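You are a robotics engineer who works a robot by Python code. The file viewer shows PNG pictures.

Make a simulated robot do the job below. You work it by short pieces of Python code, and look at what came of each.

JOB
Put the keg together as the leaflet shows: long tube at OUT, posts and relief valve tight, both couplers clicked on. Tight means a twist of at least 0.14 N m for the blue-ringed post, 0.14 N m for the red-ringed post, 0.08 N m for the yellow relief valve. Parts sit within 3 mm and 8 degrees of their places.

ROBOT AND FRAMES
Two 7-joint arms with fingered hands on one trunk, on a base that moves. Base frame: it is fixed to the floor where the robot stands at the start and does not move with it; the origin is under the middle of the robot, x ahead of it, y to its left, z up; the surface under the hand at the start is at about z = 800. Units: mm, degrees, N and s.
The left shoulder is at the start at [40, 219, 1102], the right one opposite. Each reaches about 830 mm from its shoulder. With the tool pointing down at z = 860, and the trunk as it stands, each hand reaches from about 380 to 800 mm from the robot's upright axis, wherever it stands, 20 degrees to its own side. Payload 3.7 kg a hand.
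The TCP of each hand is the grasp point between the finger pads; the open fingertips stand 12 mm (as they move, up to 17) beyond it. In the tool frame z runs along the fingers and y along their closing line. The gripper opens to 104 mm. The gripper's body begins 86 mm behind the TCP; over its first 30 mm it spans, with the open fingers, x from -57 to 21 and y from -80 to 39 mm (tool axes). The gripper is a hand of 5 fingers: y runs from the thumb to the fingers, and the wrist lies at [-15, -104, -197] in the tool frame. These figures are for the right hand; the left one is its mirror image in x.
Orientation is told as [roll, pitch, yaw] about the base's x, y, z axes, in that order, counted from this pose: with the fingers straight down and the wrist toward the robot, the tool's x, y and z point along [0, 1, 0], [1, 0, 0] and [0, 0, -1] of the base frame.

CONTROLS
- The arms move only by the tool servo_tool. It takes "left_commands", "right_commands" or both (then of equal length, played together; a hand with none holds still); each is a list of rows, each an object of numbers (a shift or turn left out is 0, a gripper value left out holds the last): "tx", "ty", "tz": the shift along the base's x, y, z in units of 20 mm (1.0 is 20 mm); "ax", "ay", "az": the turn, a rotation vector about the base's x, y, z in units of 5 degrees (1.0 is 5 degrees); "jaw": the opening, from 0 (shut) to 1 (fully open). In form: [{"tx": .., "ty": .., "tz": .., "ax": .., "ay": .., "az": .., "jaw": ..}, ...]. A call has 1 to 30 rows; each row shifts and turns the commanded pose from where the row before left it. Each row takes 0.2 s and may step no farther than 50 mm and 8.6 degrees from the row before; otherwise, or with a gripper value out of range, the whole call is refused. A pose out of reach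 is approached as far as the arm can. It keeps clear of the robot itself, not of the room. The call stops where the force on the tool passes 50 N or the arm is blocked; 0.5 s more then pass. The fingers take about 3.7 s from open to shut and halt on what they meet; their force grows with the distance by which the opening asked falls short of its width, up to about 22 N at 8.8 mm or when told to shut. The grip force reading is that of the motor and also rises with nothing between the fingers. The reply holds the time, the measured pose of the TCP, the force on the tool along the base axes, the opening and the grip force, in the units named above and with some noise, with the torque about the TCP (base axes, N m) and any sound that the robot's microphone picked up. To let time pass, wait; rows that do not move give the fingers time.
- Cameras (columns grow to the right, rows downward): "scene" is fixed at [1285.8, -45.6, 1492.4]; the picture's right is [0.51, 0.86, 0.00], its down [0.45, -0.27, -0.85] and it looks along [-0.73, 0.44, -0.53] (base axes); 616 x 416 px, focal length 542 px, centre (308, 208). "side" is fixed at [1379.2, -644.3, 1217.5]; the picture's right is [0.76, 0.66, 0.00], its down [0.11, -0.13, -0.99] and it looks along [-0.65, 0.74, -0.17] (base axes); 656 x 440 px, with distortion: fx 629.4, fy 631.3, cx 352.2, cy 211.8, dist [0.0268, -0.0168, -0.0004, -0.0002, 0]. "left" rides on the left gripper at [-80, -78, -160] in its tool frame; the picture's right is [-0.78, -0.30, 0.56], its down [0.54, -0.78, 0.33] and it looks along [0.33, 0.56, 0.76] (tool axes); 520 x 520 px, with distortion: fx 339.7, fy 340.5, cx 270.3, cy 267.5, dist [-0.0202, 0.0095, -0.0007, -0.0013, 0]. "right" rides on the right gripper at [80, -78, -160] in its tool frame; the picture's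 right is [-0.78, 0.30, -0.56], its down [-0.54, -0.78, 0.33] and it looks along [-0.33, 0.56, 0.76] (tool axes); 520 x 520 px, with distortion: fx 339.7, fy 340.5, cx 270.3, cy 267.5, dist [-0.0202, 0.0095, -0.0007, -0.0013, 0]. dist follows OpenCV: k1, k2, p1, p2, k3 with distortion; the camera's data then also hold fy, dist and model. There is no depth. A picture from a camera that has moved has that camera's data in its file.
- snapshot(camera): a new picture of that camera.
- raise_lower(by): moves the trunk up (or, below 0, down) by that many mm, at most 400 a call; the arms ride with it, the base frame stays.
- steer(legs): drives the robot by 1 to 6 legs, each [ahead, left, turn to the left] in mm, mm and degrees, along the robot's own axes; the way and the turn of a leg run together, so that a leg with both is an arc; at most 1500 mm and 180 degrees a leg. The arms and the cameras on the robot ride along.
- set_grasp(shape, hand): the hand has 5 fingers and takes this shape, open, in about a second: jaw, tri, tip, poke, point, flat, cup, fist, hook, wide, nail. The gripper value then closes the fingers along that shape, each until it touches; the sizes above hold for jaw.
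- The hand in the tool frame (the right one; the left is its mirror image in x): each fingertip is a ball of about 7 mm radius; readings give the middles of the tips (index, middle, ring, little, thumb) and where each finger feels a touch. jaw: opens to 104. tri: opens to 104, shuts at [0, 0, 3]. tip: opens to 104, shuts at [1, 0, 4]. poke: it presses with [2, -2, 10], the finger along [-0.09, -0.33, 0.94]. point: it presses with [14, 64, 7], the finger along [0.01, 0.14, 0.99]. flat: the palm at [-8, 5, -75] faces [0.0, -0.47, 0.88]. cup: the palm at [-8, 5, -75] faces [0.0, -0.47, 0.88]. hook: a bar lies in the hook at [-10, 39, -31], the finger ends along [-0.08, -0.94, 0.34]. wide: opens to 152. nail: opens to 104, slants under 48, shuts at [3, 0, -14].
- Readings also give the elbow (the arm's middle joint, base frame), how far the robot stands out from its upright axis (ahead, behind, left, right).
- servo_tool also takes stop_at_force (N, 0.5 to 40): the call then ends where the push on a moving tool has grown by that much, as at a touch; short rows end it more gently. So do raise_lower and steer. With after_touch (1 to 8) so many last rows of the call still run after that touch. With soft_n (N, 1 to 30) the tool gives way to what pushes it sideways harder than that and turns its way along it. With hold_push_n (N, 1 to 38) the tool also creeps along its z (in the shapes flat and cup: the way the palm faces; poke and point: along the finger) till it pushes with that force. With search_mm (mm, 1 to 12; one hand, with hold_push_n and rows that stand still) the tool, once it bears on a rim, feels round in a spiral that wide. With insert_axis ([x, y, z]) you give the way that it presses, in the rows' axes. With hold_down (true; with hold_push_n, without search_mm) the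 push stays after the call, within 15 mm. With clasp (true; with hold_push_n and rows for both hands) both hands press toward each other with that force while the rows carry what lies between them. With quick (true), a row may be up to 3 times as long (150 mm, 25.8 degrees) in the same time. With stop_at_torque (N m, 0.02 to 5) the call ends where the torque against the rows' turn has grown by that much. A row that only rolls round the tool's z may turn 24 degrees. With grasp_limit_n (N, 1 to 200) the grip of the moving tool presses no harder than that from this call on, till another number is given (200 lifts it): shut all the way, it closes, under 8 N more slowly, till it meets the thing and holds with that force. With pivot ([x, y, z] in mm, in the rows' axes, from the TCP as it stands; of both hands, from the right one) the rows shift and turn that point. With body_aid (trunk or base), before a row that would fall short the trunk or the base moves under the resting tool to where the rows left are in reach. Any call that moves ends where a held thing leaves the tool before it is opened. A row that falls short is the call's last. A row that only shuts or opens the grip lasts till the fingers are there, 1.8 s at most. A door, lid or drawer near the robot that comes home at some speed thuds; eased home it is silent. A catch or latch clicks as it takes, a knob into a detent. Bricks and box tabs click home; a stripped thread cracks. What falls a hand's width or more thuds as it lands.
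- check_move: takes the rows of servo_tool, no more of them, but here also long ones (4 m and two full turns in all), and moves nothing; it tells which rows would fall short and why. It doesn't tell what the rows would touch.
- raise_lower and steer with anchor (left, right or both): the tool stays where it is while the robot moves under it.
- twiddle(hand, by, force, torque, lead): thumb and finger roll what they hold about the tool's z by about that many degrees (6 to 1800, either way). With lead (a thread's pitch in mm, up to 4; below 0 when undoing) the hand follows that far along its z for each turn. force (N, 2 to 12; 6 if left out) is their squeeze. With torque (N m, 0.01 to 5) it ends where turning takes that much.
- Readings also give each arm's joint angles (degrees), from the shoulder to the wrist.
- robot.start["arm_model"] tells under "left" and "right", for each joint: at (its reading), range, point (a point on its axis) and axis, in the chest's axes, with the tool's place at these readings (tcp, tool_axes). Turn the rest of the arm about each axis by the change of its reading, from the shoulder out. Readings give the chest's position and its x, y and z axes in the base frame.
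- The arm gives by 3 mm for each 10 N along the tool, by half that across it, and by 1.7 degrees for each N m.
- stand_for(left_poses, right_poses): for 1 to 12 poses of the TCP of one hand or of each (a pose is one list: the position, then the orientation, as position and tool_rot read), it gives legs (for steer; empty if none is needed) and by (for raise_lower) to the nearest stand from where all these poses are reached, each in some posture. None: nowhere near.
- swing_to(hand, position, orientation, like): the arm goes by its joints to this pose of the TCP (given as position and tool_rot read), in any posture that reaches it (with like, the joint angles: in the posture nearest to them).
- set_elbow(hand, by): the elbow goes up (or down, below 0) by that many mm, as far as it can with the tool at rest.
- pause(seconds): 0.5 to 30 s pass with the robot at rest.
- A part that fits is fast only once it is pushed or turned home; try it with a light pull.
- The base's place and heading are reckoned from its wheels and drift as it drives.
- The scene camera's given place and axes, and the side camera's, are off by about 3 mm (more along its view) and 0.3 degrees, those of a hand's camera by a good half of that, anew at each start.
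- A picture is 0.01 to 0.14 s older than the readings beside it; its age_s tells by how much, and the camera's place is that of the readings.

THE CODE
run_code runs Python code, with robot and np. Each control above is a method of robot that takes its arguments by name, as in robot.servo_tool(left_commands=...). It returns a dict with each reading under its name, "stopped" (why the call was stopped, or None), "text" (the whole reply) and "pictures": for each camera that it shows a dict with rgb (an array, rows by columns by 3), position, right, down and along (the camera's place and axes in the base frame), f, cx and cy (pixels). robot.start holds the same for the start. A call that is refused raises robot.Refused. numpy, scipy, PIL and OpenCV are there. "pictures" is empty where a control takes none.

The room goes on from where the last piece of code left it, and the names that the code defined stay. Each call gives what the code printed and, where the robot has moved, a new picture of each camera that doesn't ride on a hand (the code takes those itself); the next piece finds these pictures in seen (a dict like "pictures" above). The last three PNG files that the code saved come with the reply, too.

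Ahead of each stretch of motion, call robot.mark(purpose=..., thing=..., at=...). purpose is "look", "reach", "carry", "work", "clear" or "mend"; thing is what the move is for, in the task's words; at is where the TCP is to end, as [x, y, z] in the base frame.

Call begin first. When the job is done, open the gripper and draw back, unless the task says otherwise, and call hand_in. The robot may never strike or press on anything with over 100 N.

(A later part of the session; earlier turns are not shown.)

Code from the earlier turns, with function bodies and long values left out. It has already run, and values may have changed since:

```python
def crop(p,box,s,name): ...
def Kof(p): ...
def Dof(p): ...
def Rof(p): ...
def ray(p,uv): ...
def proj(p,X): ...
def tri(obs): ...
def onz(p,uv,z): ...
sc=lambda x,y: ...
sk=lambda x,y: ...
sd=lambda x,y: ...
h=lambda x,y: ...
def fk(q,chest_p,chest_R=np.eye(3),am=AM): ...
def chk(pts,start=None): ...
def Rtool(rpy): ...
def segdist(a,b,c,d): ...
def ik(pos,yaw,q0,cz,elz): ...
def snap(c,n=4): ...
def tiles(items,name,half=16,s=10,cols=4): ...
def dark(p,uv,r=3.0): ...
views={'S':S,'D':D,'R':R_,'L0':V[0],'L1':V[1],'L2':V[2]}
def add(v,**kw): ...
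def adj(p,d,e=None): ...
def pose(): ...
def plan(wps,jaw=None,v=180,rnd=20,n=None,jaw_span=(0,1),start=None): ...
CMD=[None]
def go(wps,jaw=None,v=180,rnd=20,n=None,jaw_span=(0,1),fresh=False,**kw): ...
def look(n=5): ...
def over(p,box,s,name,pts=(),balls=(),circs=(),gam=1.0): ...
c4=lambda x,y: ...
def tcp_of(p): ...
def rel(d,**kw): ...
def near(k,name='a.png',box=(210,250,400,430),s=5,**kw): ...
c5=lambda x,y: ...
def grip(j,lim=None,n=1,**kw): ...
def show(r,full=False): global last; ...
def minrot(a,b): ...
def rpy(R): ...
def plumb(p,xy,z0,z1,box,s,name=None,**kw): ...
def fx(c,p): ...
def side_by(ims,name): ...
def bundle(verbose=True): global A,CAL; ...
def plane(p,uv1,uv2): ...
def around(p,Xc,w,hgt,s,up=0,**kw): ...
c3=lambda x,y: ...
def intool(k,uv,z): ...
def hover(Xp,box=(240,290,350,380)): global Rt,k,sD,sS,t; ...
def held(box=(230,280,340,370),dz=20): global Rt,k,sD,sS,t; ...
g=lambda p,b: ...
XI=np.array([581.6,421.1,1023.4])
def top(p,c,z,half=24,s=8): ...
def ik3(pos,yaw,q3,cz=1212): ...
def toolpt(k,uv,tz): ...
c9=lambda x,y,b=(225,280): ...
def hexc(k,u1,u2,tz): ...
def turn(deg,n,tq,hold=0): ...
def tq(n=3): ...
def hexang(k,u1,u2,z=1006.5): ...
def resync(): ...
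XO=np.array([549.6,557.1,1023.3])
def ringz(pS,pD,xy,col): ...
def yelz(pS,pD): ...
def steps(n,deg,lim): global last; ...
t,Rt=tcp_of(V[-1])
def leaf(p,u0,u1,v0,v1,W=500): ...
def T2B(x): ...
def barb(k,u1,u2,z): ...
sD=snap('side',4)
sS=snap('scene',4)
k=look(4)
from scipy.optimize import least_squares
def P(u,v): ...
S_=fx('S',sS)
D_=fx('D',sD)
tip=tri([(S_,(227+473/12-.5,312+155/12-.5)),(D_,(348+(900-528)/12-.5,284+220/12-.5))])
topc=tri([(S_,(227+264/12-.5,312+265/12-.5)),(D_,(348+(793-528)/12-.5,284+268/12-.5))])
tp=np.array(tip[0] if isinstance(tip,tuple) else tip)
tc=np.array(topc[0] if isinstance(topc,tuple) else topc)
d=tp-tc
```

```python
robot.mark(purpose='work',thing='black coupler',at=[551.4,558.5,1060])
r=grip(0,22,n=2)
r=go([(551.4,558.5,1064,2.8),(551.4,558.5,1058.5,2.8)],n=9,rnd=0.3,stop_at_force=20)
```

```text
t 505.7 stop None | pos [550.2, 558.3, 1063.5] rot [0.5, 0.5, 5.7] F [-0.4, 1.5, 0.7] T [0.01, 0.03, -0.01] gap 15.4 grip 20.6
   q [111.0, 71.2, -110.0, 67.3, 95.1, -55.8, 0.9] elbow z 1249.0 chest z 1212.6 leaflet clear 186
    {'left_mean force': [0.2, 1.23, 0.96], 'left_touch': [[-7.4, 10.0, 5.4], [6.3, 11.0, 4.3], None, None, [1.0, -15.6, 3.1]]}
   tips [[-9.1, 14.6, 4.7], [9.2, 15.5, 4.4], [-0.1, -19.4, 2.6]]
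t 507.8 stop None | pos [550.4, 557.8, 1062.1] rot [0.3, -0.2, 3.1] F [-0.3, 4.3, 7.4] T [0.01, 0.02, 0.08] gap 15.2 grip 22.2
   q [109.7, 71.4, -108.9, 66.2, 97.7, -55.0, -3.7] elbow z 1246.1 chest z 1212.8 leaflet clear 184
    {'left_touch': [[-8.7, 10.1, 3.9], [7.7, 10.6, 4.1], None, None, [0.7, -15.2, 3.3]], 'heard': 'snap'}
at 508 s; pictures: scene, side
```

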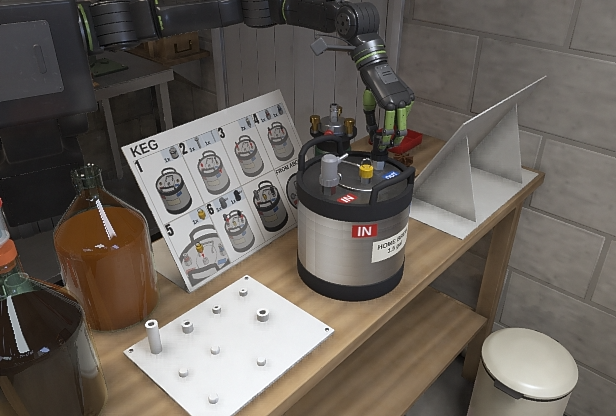

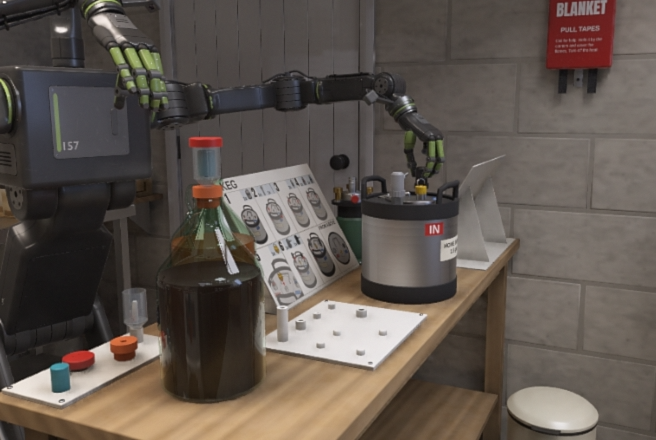

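```python
sS0=snap('scene',4)
robot.mark(purpose='work',thing='black coupler',at=[551.2,558.6,1065])
r=go([(551.2,558.6,1064,2.8)],n=3)
r=rel([0,0,6],n=7,stop_at_force=3.5)
sS=snap('scene',4)
side_by([around(fx('S',sS0),XO,18,22,14,up=12,gam=.7,pts=[XO]),around(fx('S',sS),XO,18,22,14,up=12,gam=.7,pts=[XO])],'a.png')
```

```text
t 508.5 stop None | pos [550.5, 558.1, 1062.5] rot [0.3, 0.1, 3.2] F [1.1, 3.1, 1.3] T [0.0, -0.07, 0.06] gap 14.8 grip 22.4
   q [109.8, 71.4, -108.8, 66.2, 97.4, -55.6, -3.6] elbow z 1248.9 chest z 1211.5 leaflet clear 182
    {'left_touch': [[-8.4, 9.9, 4.0], [6.3, 10.6, 3.7], None, None, [0.4, -14.8, 3.3]]}
t 510.1 stop stopped in row 5 (left hand): the force on the tool changed by as much as was asked; the commanded pose now lies on the row's line, as far along as the tool got | pos [550.5, 559.6, 1063.0] rot [0.3, 0.0, 3.0] F [-0.2, 2.5, -1.2] T [0.02, -0.01, 0.03] gap 14.3 grip 22.5
   q [109.7, 71.5, -108.5, 66.3, 97.4, -55.7, -3.7] elbow z 1244.2 chest z 1211.9 leaflet clear 183
    {'left_touch': [[-7.8, 10.5, 4.6], [6.2, 11.0, 3.6], None, None, [-1.0, -14.8, 3.4]], 'stopped in row 5 (left hand)': "the force on the tool changed by as much as was asked; the commanded pose now lies on the row's line, as far along as the tool got"}
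box (361, 125, 397, 181) s 14
box (361, 125, 397, 181) s 14
at 510 s; pictures: scene, side, a.png
```

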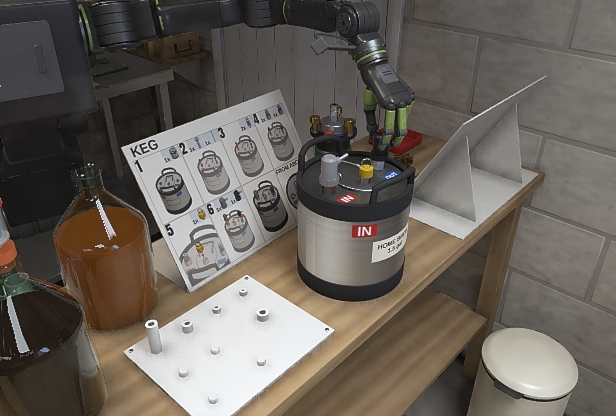

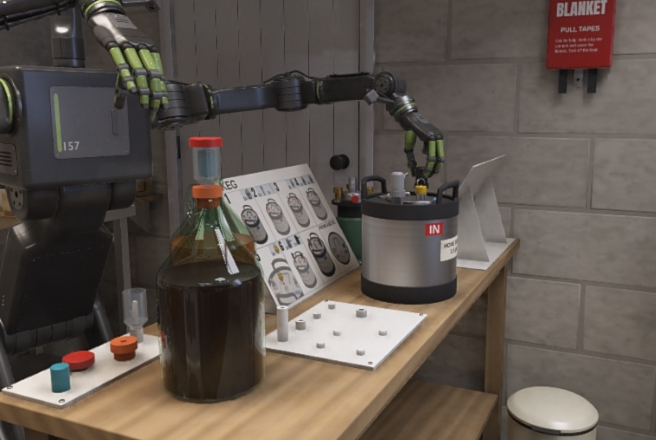

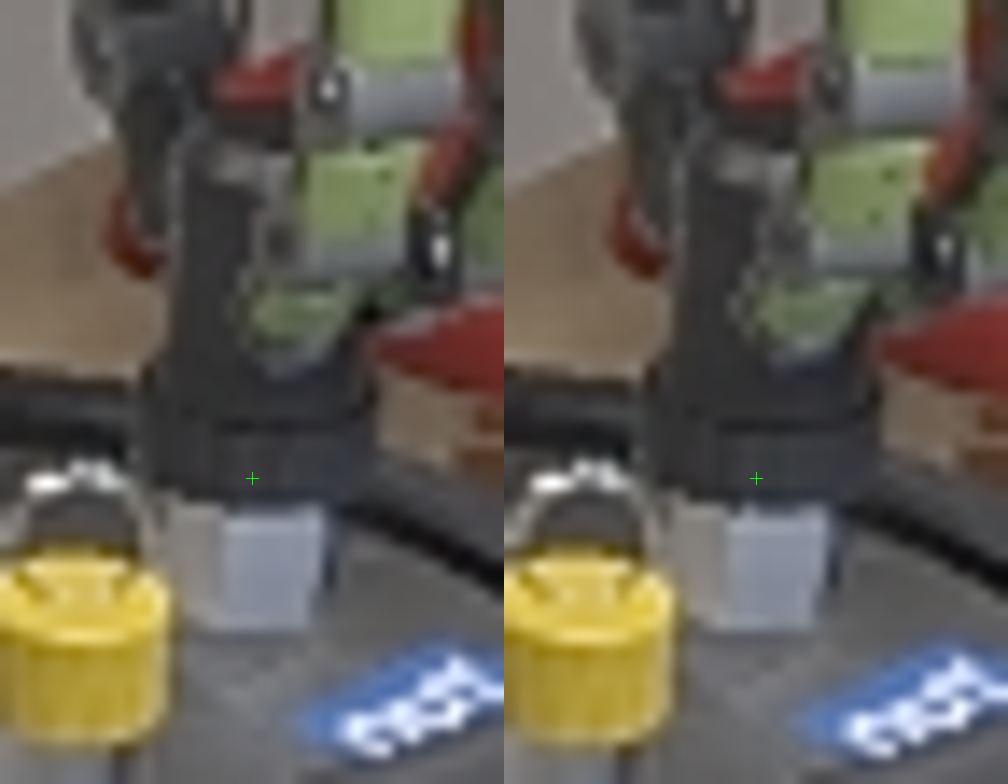

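```python
resync()
robot.mark(purpose='clear',thing='black coupler',at=[550,545,1190])
r=grip(0.44,n=1)
if not r['stopped'] and 'left_touch' not in r:
    c=CMD[0]
    r=go([(c[0],c[1],1125,3),(550,545,1190,3)],jaw=1.0,v=110,rnd=15,jaw_span=(0.4,1))
r=robot.pause(seconds=1.5);show(r)
k=look(4)
sD=snap('side',4);sS=snap('scene',4)
Xc=np.array([565,489,1030.])
side_by([around(fx('S',sS),Xc,62,45,8,up=5,gam=.75,pts=[]),around(fx('D',sD),Xc,45,45,8,up=5,gam=.75,pts=[])],'b.png')
near(k,box=(200,230,520,520),s=3,pts=[])
```

```text
cmd [ 551.28  559.2  1063.71    0.      0.      3.  ]
t 511.6 stop None | pos [551.3, 556.9, 1063.8] rot [0.2, 0.0, 3.0] F [0.4, -0.4, 0.3] T [0.01, -0.01, 0.0] gap 46.8 grip 0.0
   q [109.7, 71.5, -108.5, 66.4, 97.4, -55.7, -3.6] elbow z 1244.2 chest z 1211.9 leaflet clear 183
    {'left_mean force': [0.12, 0.76, -0.14]}
   tips [[-9.2, 29.4, 4.6], [9.1, 30.5, 4.1], [-1.2, -31.2, 3.1]]
t 513.9 stop None | pos [548.7, 543.4, 1189.4] rot [0.2, 0.0, 3.0] F [0.2, 0.1, -0.5] T [0.0, 0.03, -0.03] gap 98.9 grip 0.1
   q [122.1, 65.1, -104.1, 59.6, 95.7, -72.8, -3.6] elbow z 1288.3 chest z 1212.0 leaflet clear 224
t 515.4 stop None | pos [548.8, 543.2, 1189.3] rot [0.2, 0.0, 3.0] F [0.2, -0.1, 0.1] T [0.0, 0.03, 0.0] gap 103.6 grip 0.0
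   q [122.1, 65.1, -104.1, 59.6, 95.7, -72.8, -3.6] elbow z 1288.3 chest z 1212.0 leaflet clear 224
    {'left_mean force': [-0.26, 0.12, 0.09]}
L85
box (293, 118, 417, 213) s 8
box (364, 140, 454, 235) s 8
at 515 s; pictures: scene, side, b.png, a.png
```

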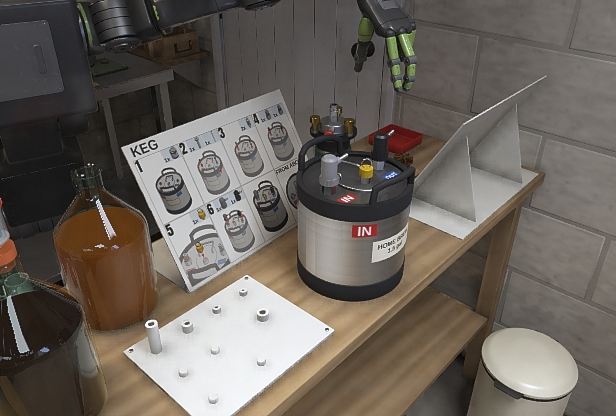

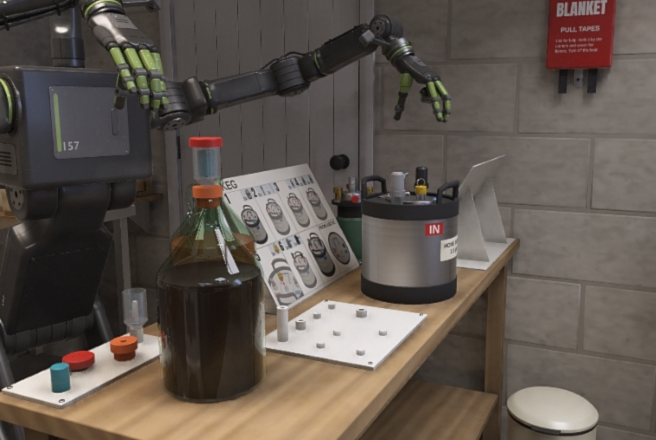

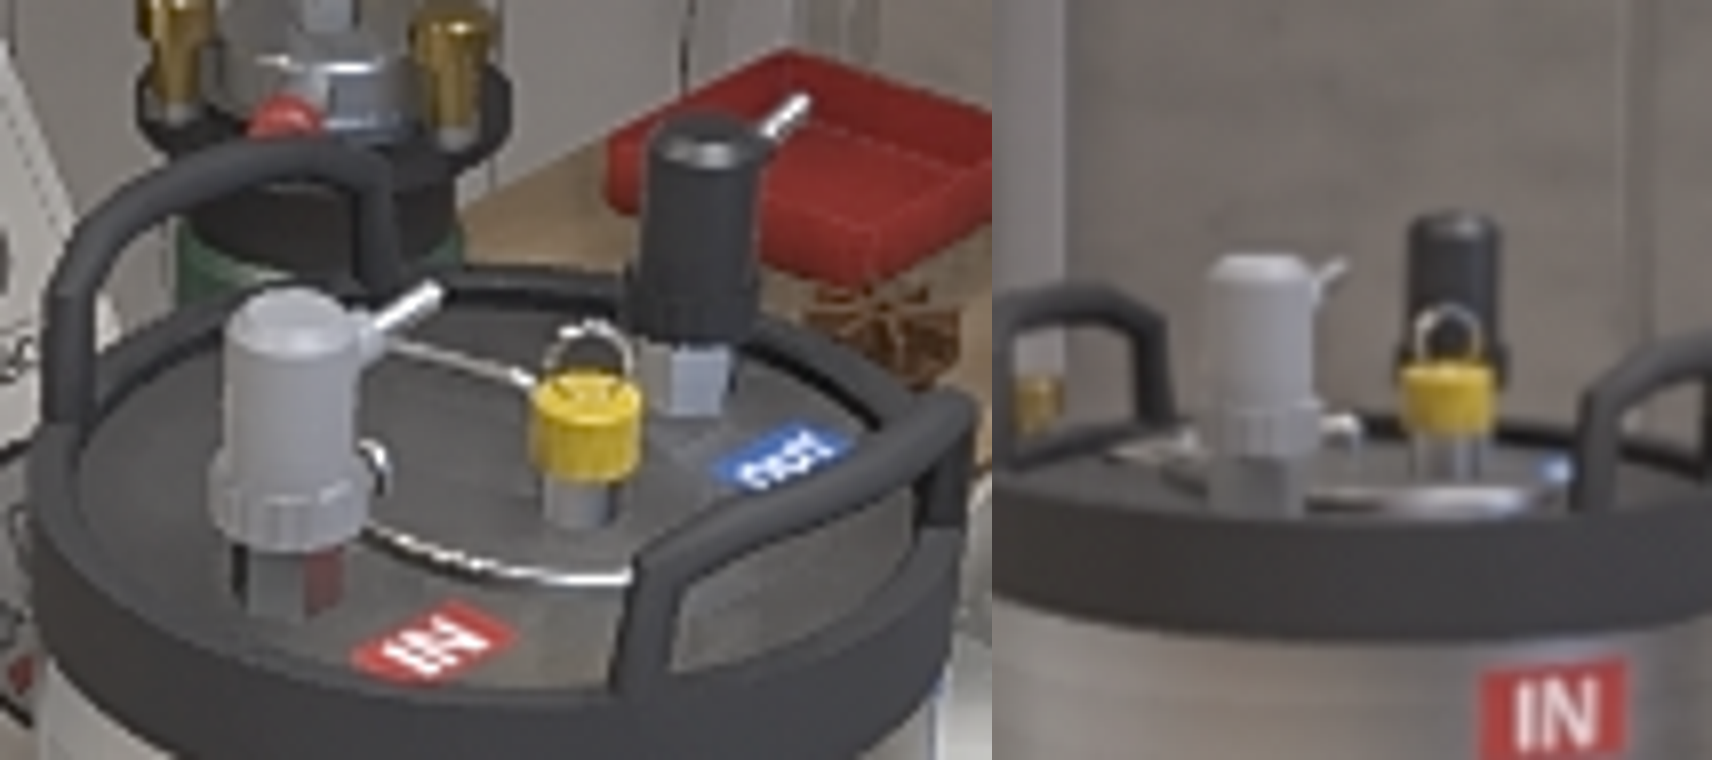

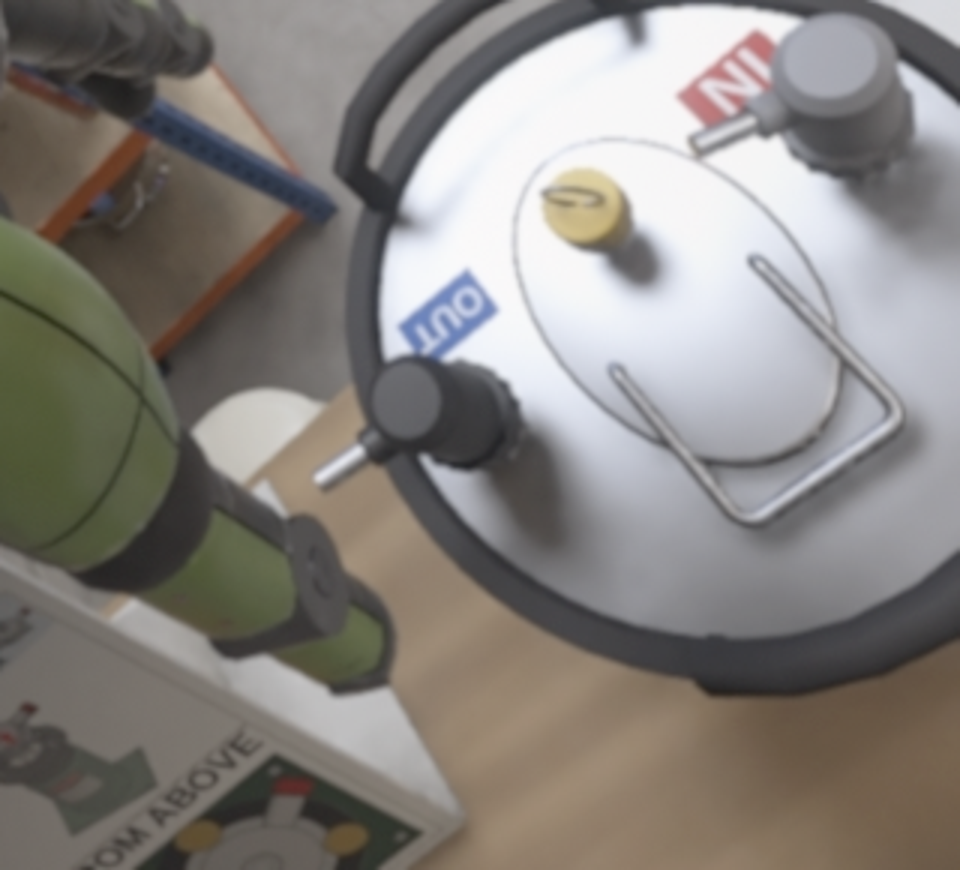

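```python
L_=adj(views[k],CAL['L']);S_=fx('S',sS);D_=fx('D',sD)
h=lambda u,v:(200+u/3-.5,230+v/3-.5); s_=lambda u,v:(293+u/8-.5,118+v/8-.5)
res={}
for nm,hu,su in (('grey top',(826,62),(291,308)),('grey tip',(696,147),(437,291)),('black top',(407,402),(706,131)),('black tip',(320,482),(804,100))):
    x,e=tri([(L_,h(*hu)),(S_,s_(*su))]);res[nm]=x;print(nm,x,e)
ang=lambda d:np.degrees(np.arctan2(d[1],d[0]))
print('IN->OUT',ang(res['black top']-res['grey top']),'grey',ang(res['grey tip']-res['grey top']),'black',ang(res['black tip']-res['black top']))
from PIL import Image
a0=robot.start['pictures']['scene']['rgb'];a1=seen['scene']['rgb']
b0=robot.start['pictures']['side']['rgb'];b1=seen['side']['rgb']
im=np.vstack([np.hstack([a0,a1]),np.hstack([b0[:,:616],b1[:,:616]])]).astype(np.uint8)
Image.fromarray(im).resize((1848,1284),Image.LANCZOS).save('c.png')
```

```text
grey top [ 580.69  421.93 1077.48] [array([ 1.6, -0. ]), array([ 0.6, -0.1])]
grey tip [ 579.41  459.41 1071.44] [array([-0.6, -0. ]), array([-0.2,  0. ])]
black top [ 548.81  558.03 1075.95] [array([0.9, 0.1]), array([ 0.4, -0.2])]
black tip [ 539.72  594.06 1072.07] [array([0., 0.]), array([ 0., -0.])]
IN->OUT 103.18180836021814 grey 91.95787686711579 black 104.1699907795248
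at 515 s; pictures: c.png
```

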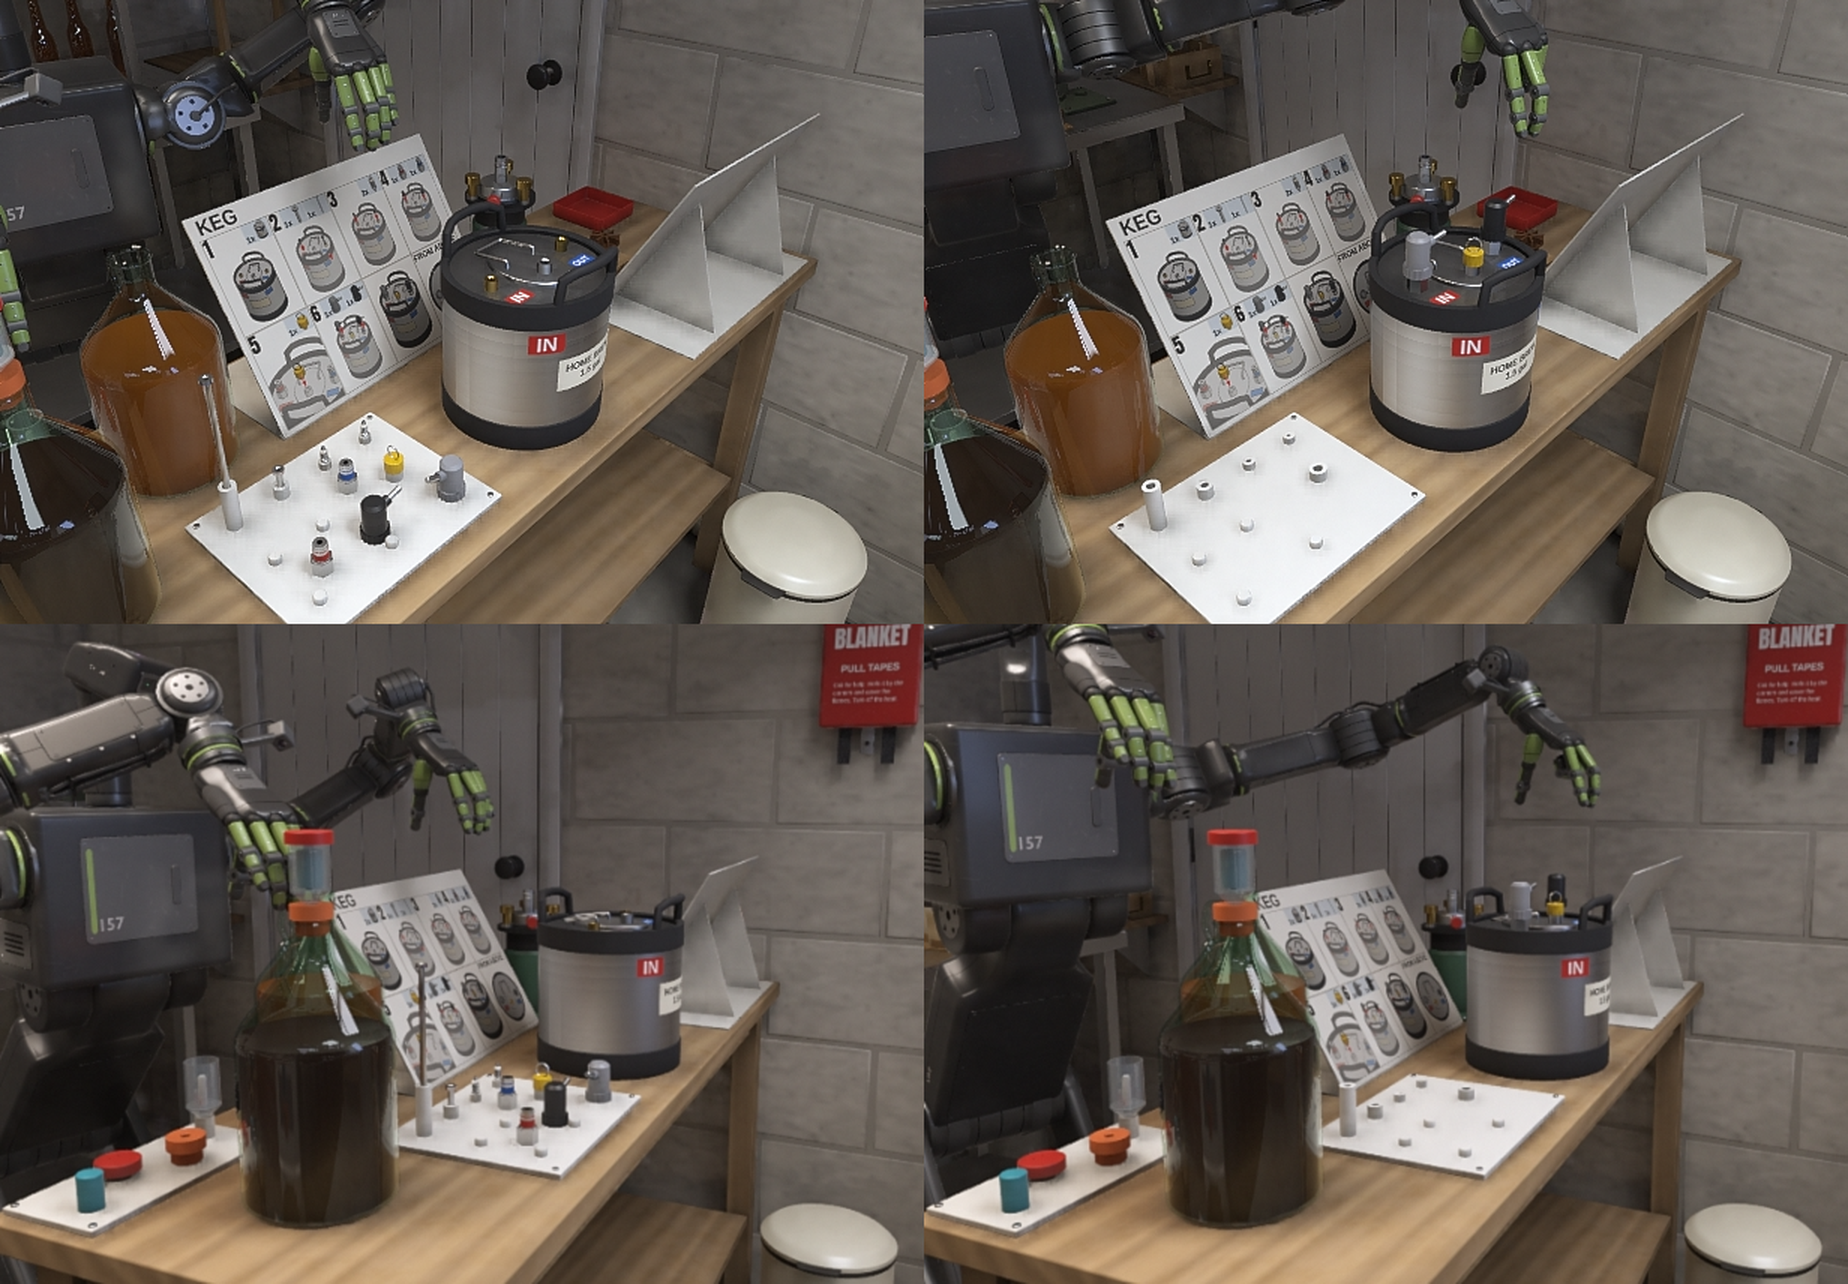

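```python
near(k,box=(420,225,520,300),s=12,pts=[np.array([581.6,421.1,1076])],)
import shutil;shutil.copy('a.png','d.png')
near(k,box=(295,335,395,410),s=12,pts=[np.array([549.6,557.1,1076])],)
for zt,zb in ((1076,1072),(1076,1073.5)):
    g0=onz(L_,h(826,62),zt);g1=onz(L_,h(696,147),zb);k0=onz(L_,h(407,402),zt);k1=onz(L_,h(320,482),zb)
    print(g0,k0,'line',ang(k0-g0),'grey',ang(g1-g0),np.hypot(*(g1-g0)[:2]),'black',ang(k1-k0),np.hypot(*(k1-k0)[:2]))
```

```text
[ 581.84  422.64 1076.  ] [ 549.18  558.7  1076.  ] line 103.49687154726453 grey 94.50782196953408 36.534370657006285 black 104.91964980852764 36.65504972661171
[ 581.84  422.64 1076.  ] [ 549.18  558.7  1076.  ] line 103.49687154726453 grey 95.37957435579479 36.571994856236984 black 105.75342399611476 36.03394026000923
at 515 s; pictures: d.png, a.png
```

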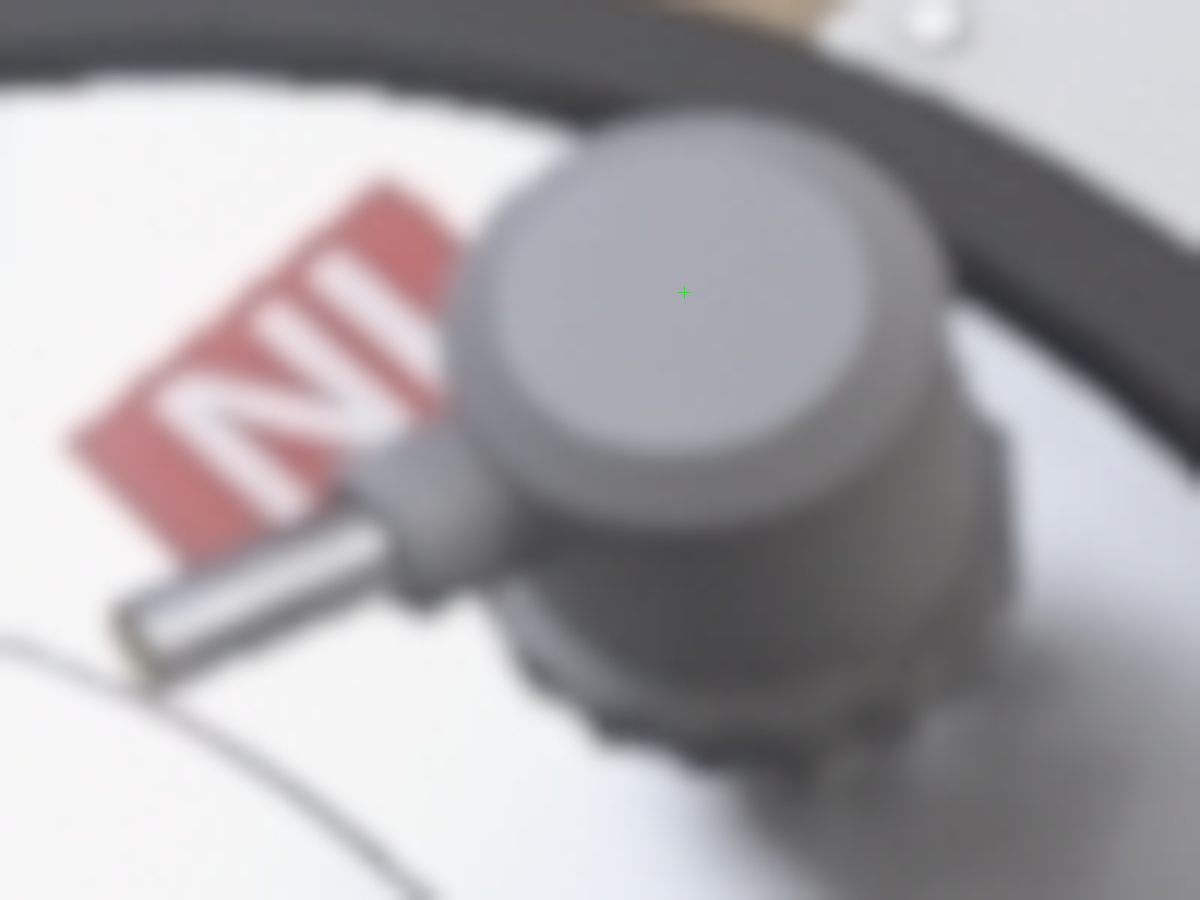

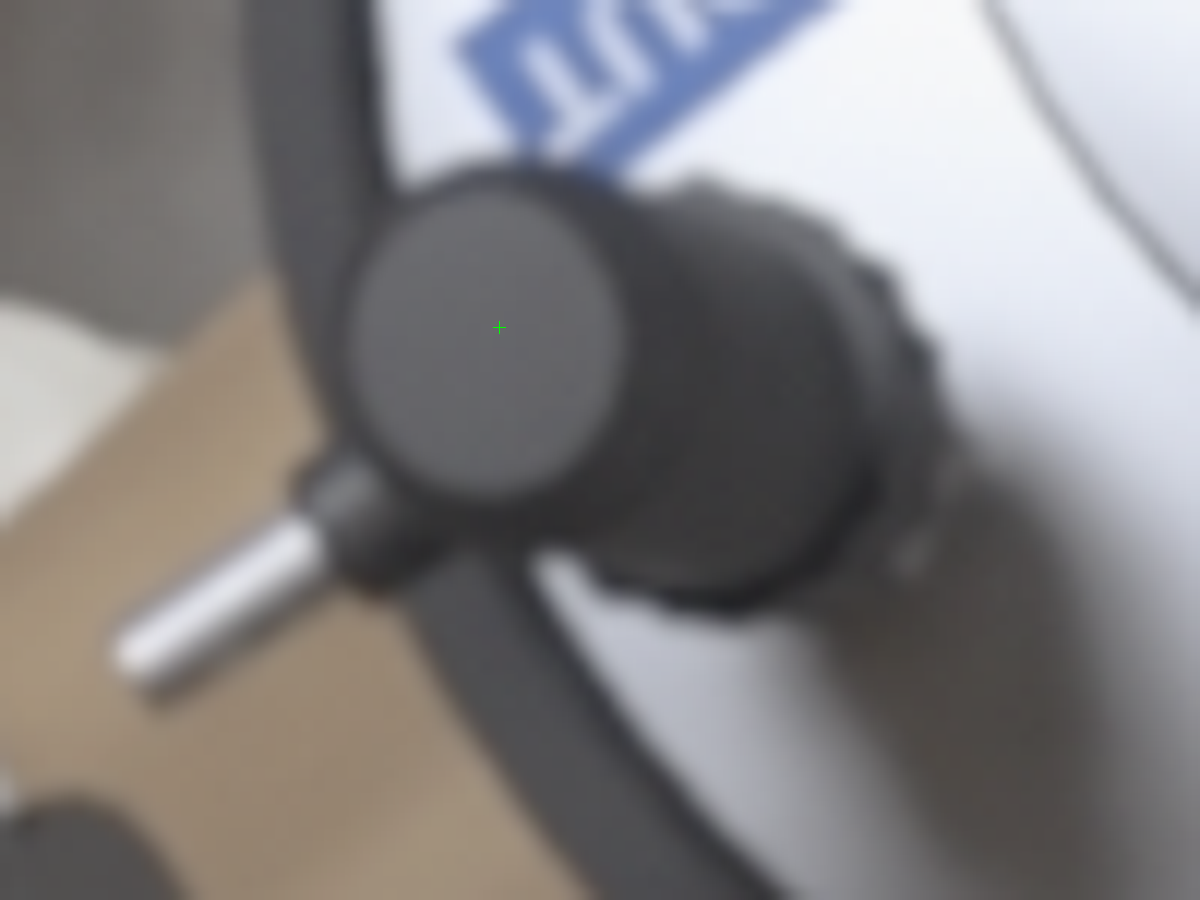

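```python
ims=[]
for kk in ('L78','L79','L80'):
    near(kk,box=(225,290,345,380),s=5,pts=[]);ims.append(np.array(Image.open('a.png').convert('RGB')))
    print(kk,tcp_of(views[kk])[0])
Image.fromarray(np.hstack(ims)).save('c.png')
g=lambda u,v:(420+u/12-.5,225+v/12-.5); b=lambda u,v:(295+u/12-.5,335+v/12-.5)
g0=onz(L_,g(680,288),1076);k0=onz(L_,b(487,343),1076)
print('line',ang(k0-g0))
for zb in (1072,1073,1074):
    g1=onz(L_,g(130,646),zb);k1=onz(L_,b(133,672),zb)
    print(zb,'grey',ang(g1-g0).round(1),np.hypot(*(g1-g0)[:2]).round(1),'black',ang(k1-k0).round(1),np.hypot(*(k1-k0)[:2]).round(1))
```

```text
L78 [ 581.8   421.65 1062.75]
L79 [ 581.51  423.32 1061.38]
L80 [ 582.64  423.44 1061.58]
line 103.50421882581941
1072 grey 94.5 38.6 black 105.2 37.4
1073 grey 95.0 38.6 black 105.8 37.0
1074 grey 95.6 38.7 black 106.3 36.6
at 515 s; pictures: a.png, c.png
```

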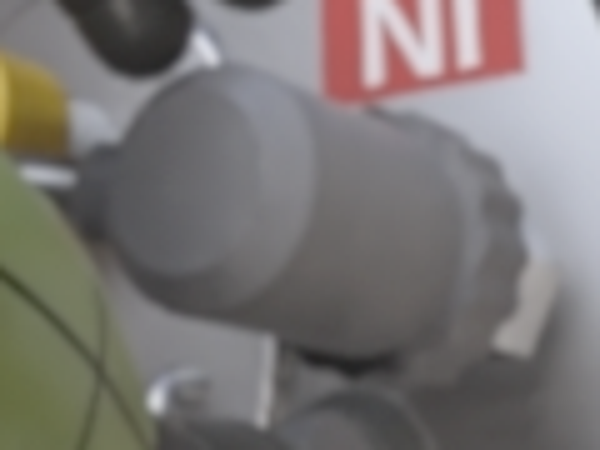

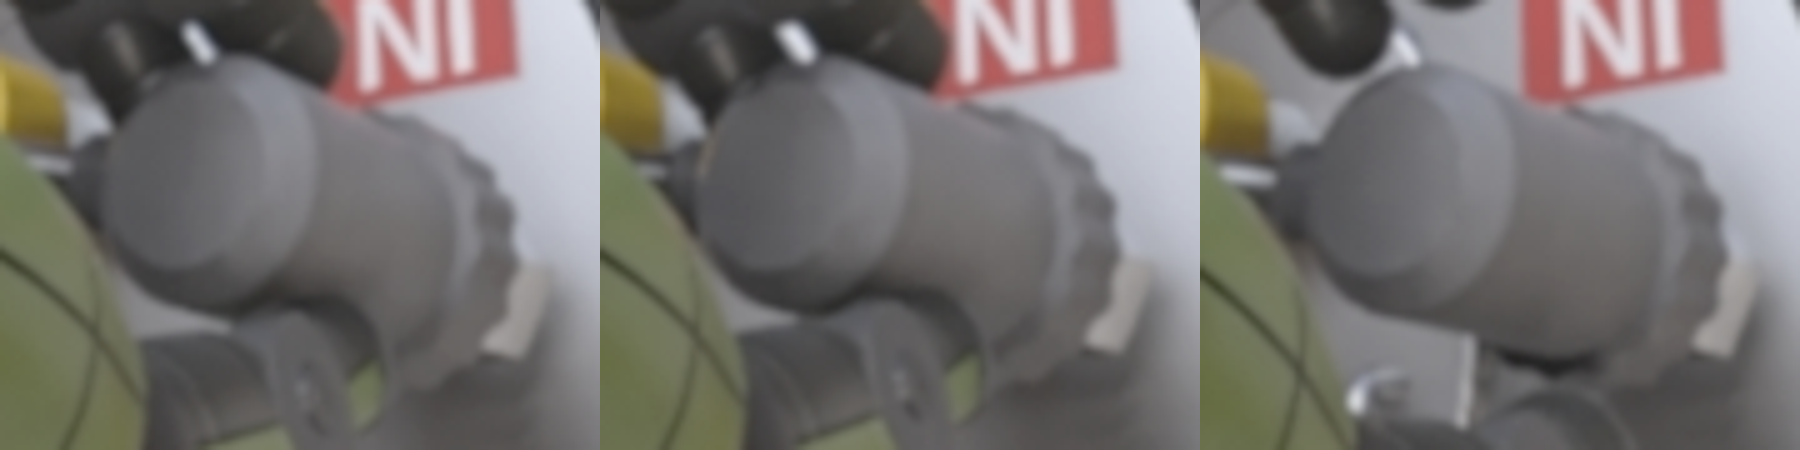

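```python
robot.mark(purpose='mend',thing='grey coupler',at=[582.8,421.9,1063.5])
r=go([(582.8,421.9,1135,8),(582.8,421.9,1098,8)],jaw=0.42,v=100,rnd=20,jaw_span=(0,0.85))
r=go([(582.8,421.9,1063.5,8)],v=60,stop_at_force=4)
if not r['stopped']:
    r=grip(0,8,n=2)
    hover(XI,box=(230,280,360,390)); kA=k
```

```text
t 518.3 stop None | pos [580.5, 420.1, 1097.0] rot [0.3, 0.5, 7.7] F [0.3, -0.3, 0.0] T [0.01, 0.04, -0.01] gap 43.9 grip 0.0
   q [113.9, 62.7, -108.6, 82.7, 82.4, -61.6, 30.0] elbow z 1270.4 chest z 1213.0 leaflet clear 207
t 520.2 stop None | pos [581.0, 419.9, 1063.8] rot [0.3, 0.2, 7.7] F [-0.6, -0.4, 0.5] T [0.01, 0.02, -0.03] gap 44.1 grip 0.2
   q [112.0, 63.3, -111.9, 84.0, 80.9, -56.7, 32.1] elbow z 1262.2 chest z 1212.7 leaflet clear 200
t 522.3 stop None | pos [581.1, 419.8, 1063.8] rot [0.3, 0.2, 7.7] F [0.2, 0.2, -1.2] T [0.02, -0.06, 0.02] gap 20.7 grip 7.7
   q [112.0, 63.3, -111.9, 84.0, 80.9, -56.7, 32.2] elbow z 1262.2 chest z 1212.7 leaflet clear 200
    {'left_mean force': [0.2, 0.17, 0.13], 'left_touch': [[-6.1, 11.7, 3.8], [6.5, 13.4, 2.8], None, None, [-0.1, -13.8, 3.9]]}
   tips [[-9.4, 14.8, 4.4], [9.2, 17.5, 2.9], [-0.7, -19.4, 2.4]]
L86
tcp [ 582.48  421.25 1062.38] cmd [ 582.8  421.9 1063.5    0.     0.     8. ] box (230, 280, 360, 390)
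box (311, 150, 347, 206) s 14
box (379, 163, 415, 219) s 14
at 522 s; pictures: scene, side, a.png, b.png
```

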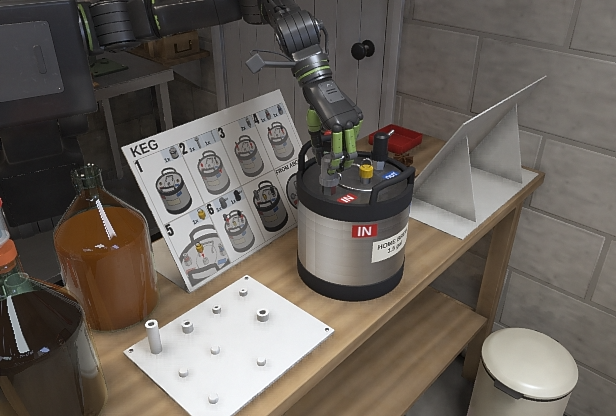

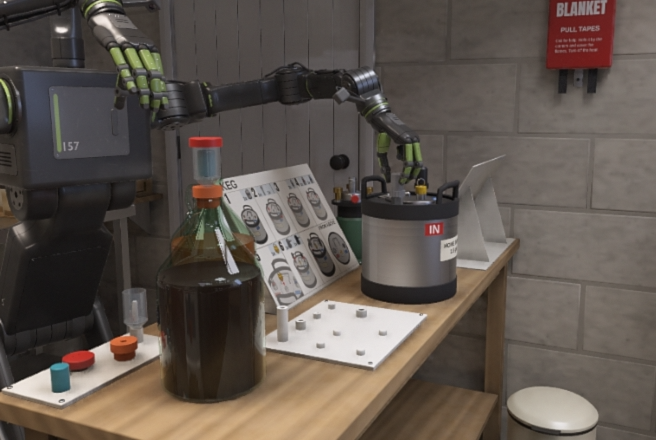

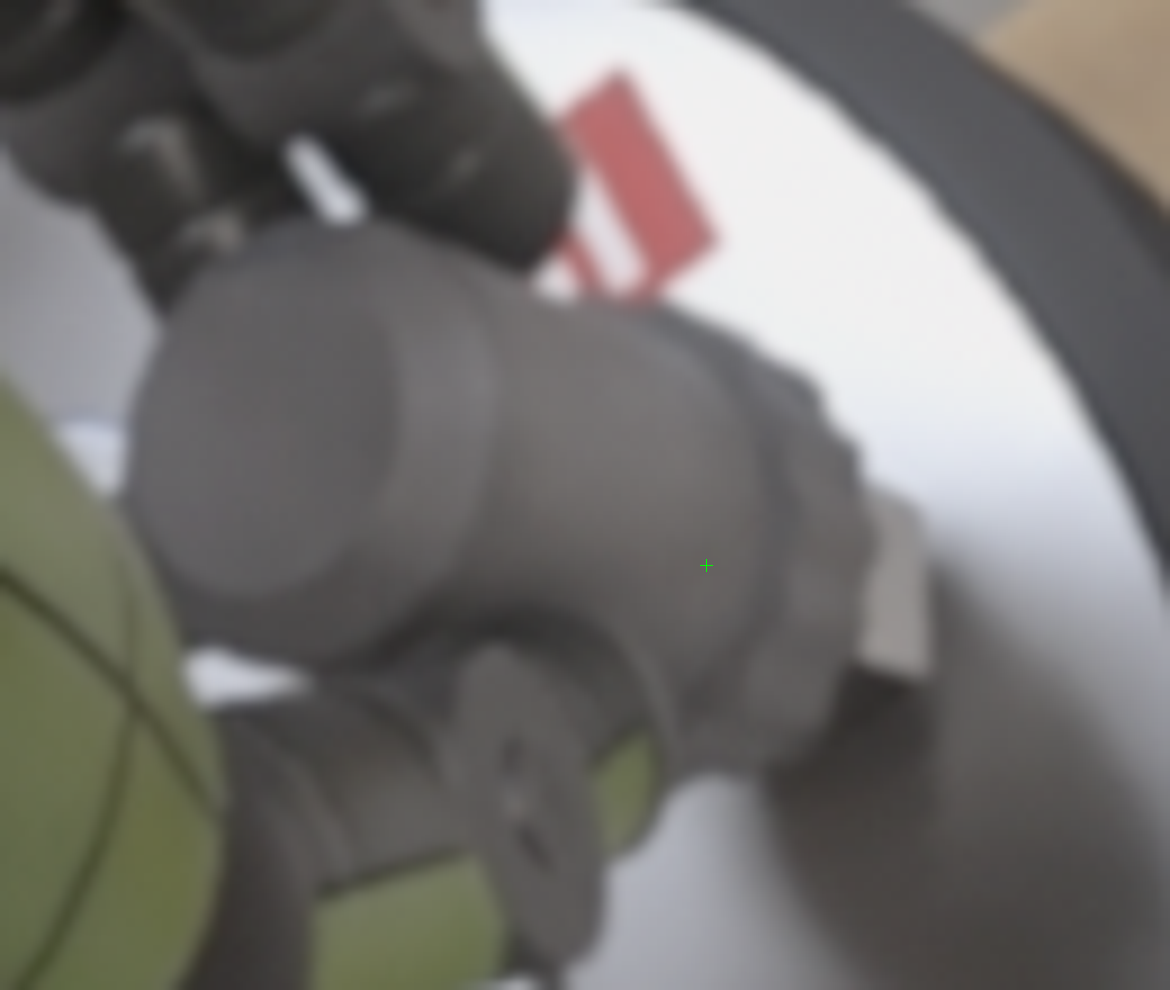

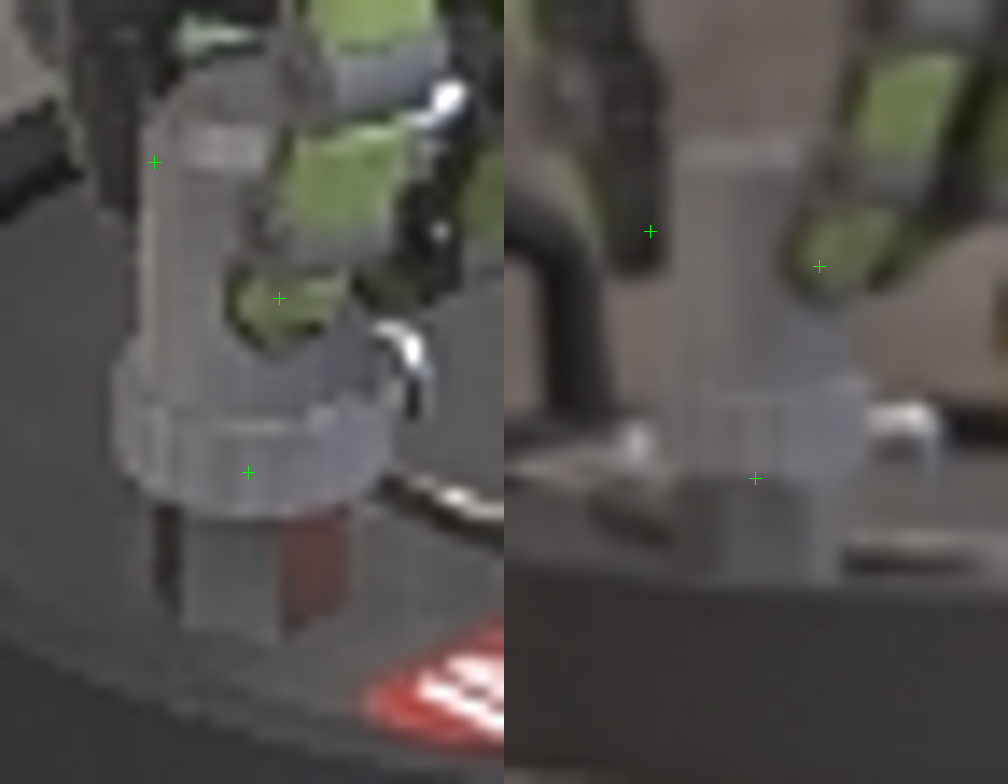

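```python
sSA=sS
robot.mark(purpose='mend',thing='grey coupler',at=[582.8,421.9,1063.5])
r=go([(582.8,421.9,1063.4,16.5)],n=12,stop_at_torque=0.06)
hover(XI,box=(230,280,360,390)); kB=k
```

```text
t 524.7 stop stopped in row 8 (left hand): the torque grew by the amount asked; the commanded pose is now the measured one | pos [581.3, 419.7, 1064.0] rot [0.3, 0.2, 12.6] F [0.8, -2.0, -0.3] T [0.01, -0.06, -0.07] gap 20.4 grip 8.2
   q [112.3, 62.8, -112.3, 85.1, 77.4, -58.5, 39.5] elbow z 1265.8 chest z 1212.7 leaflet clear 201
    {'left_touch': [[-5.9, 11.3, 4.1], [7.4, 13.3, 3.8], None, None, [0.1, -13.9, 2.6]], 'stopped in row 8 (left hand)': 'the torque grew by the amount asked; the commanded pose is now the measured one'}
L87
tcp [ 582.6   418.79 1063.04] cmd None box (230, 280, 360, 390)
box (311, 150, 347, 206) s 14
box (379, 163, 415, 219) s 14
at 525 s; pictures: scene, side, a.png, b.png
```

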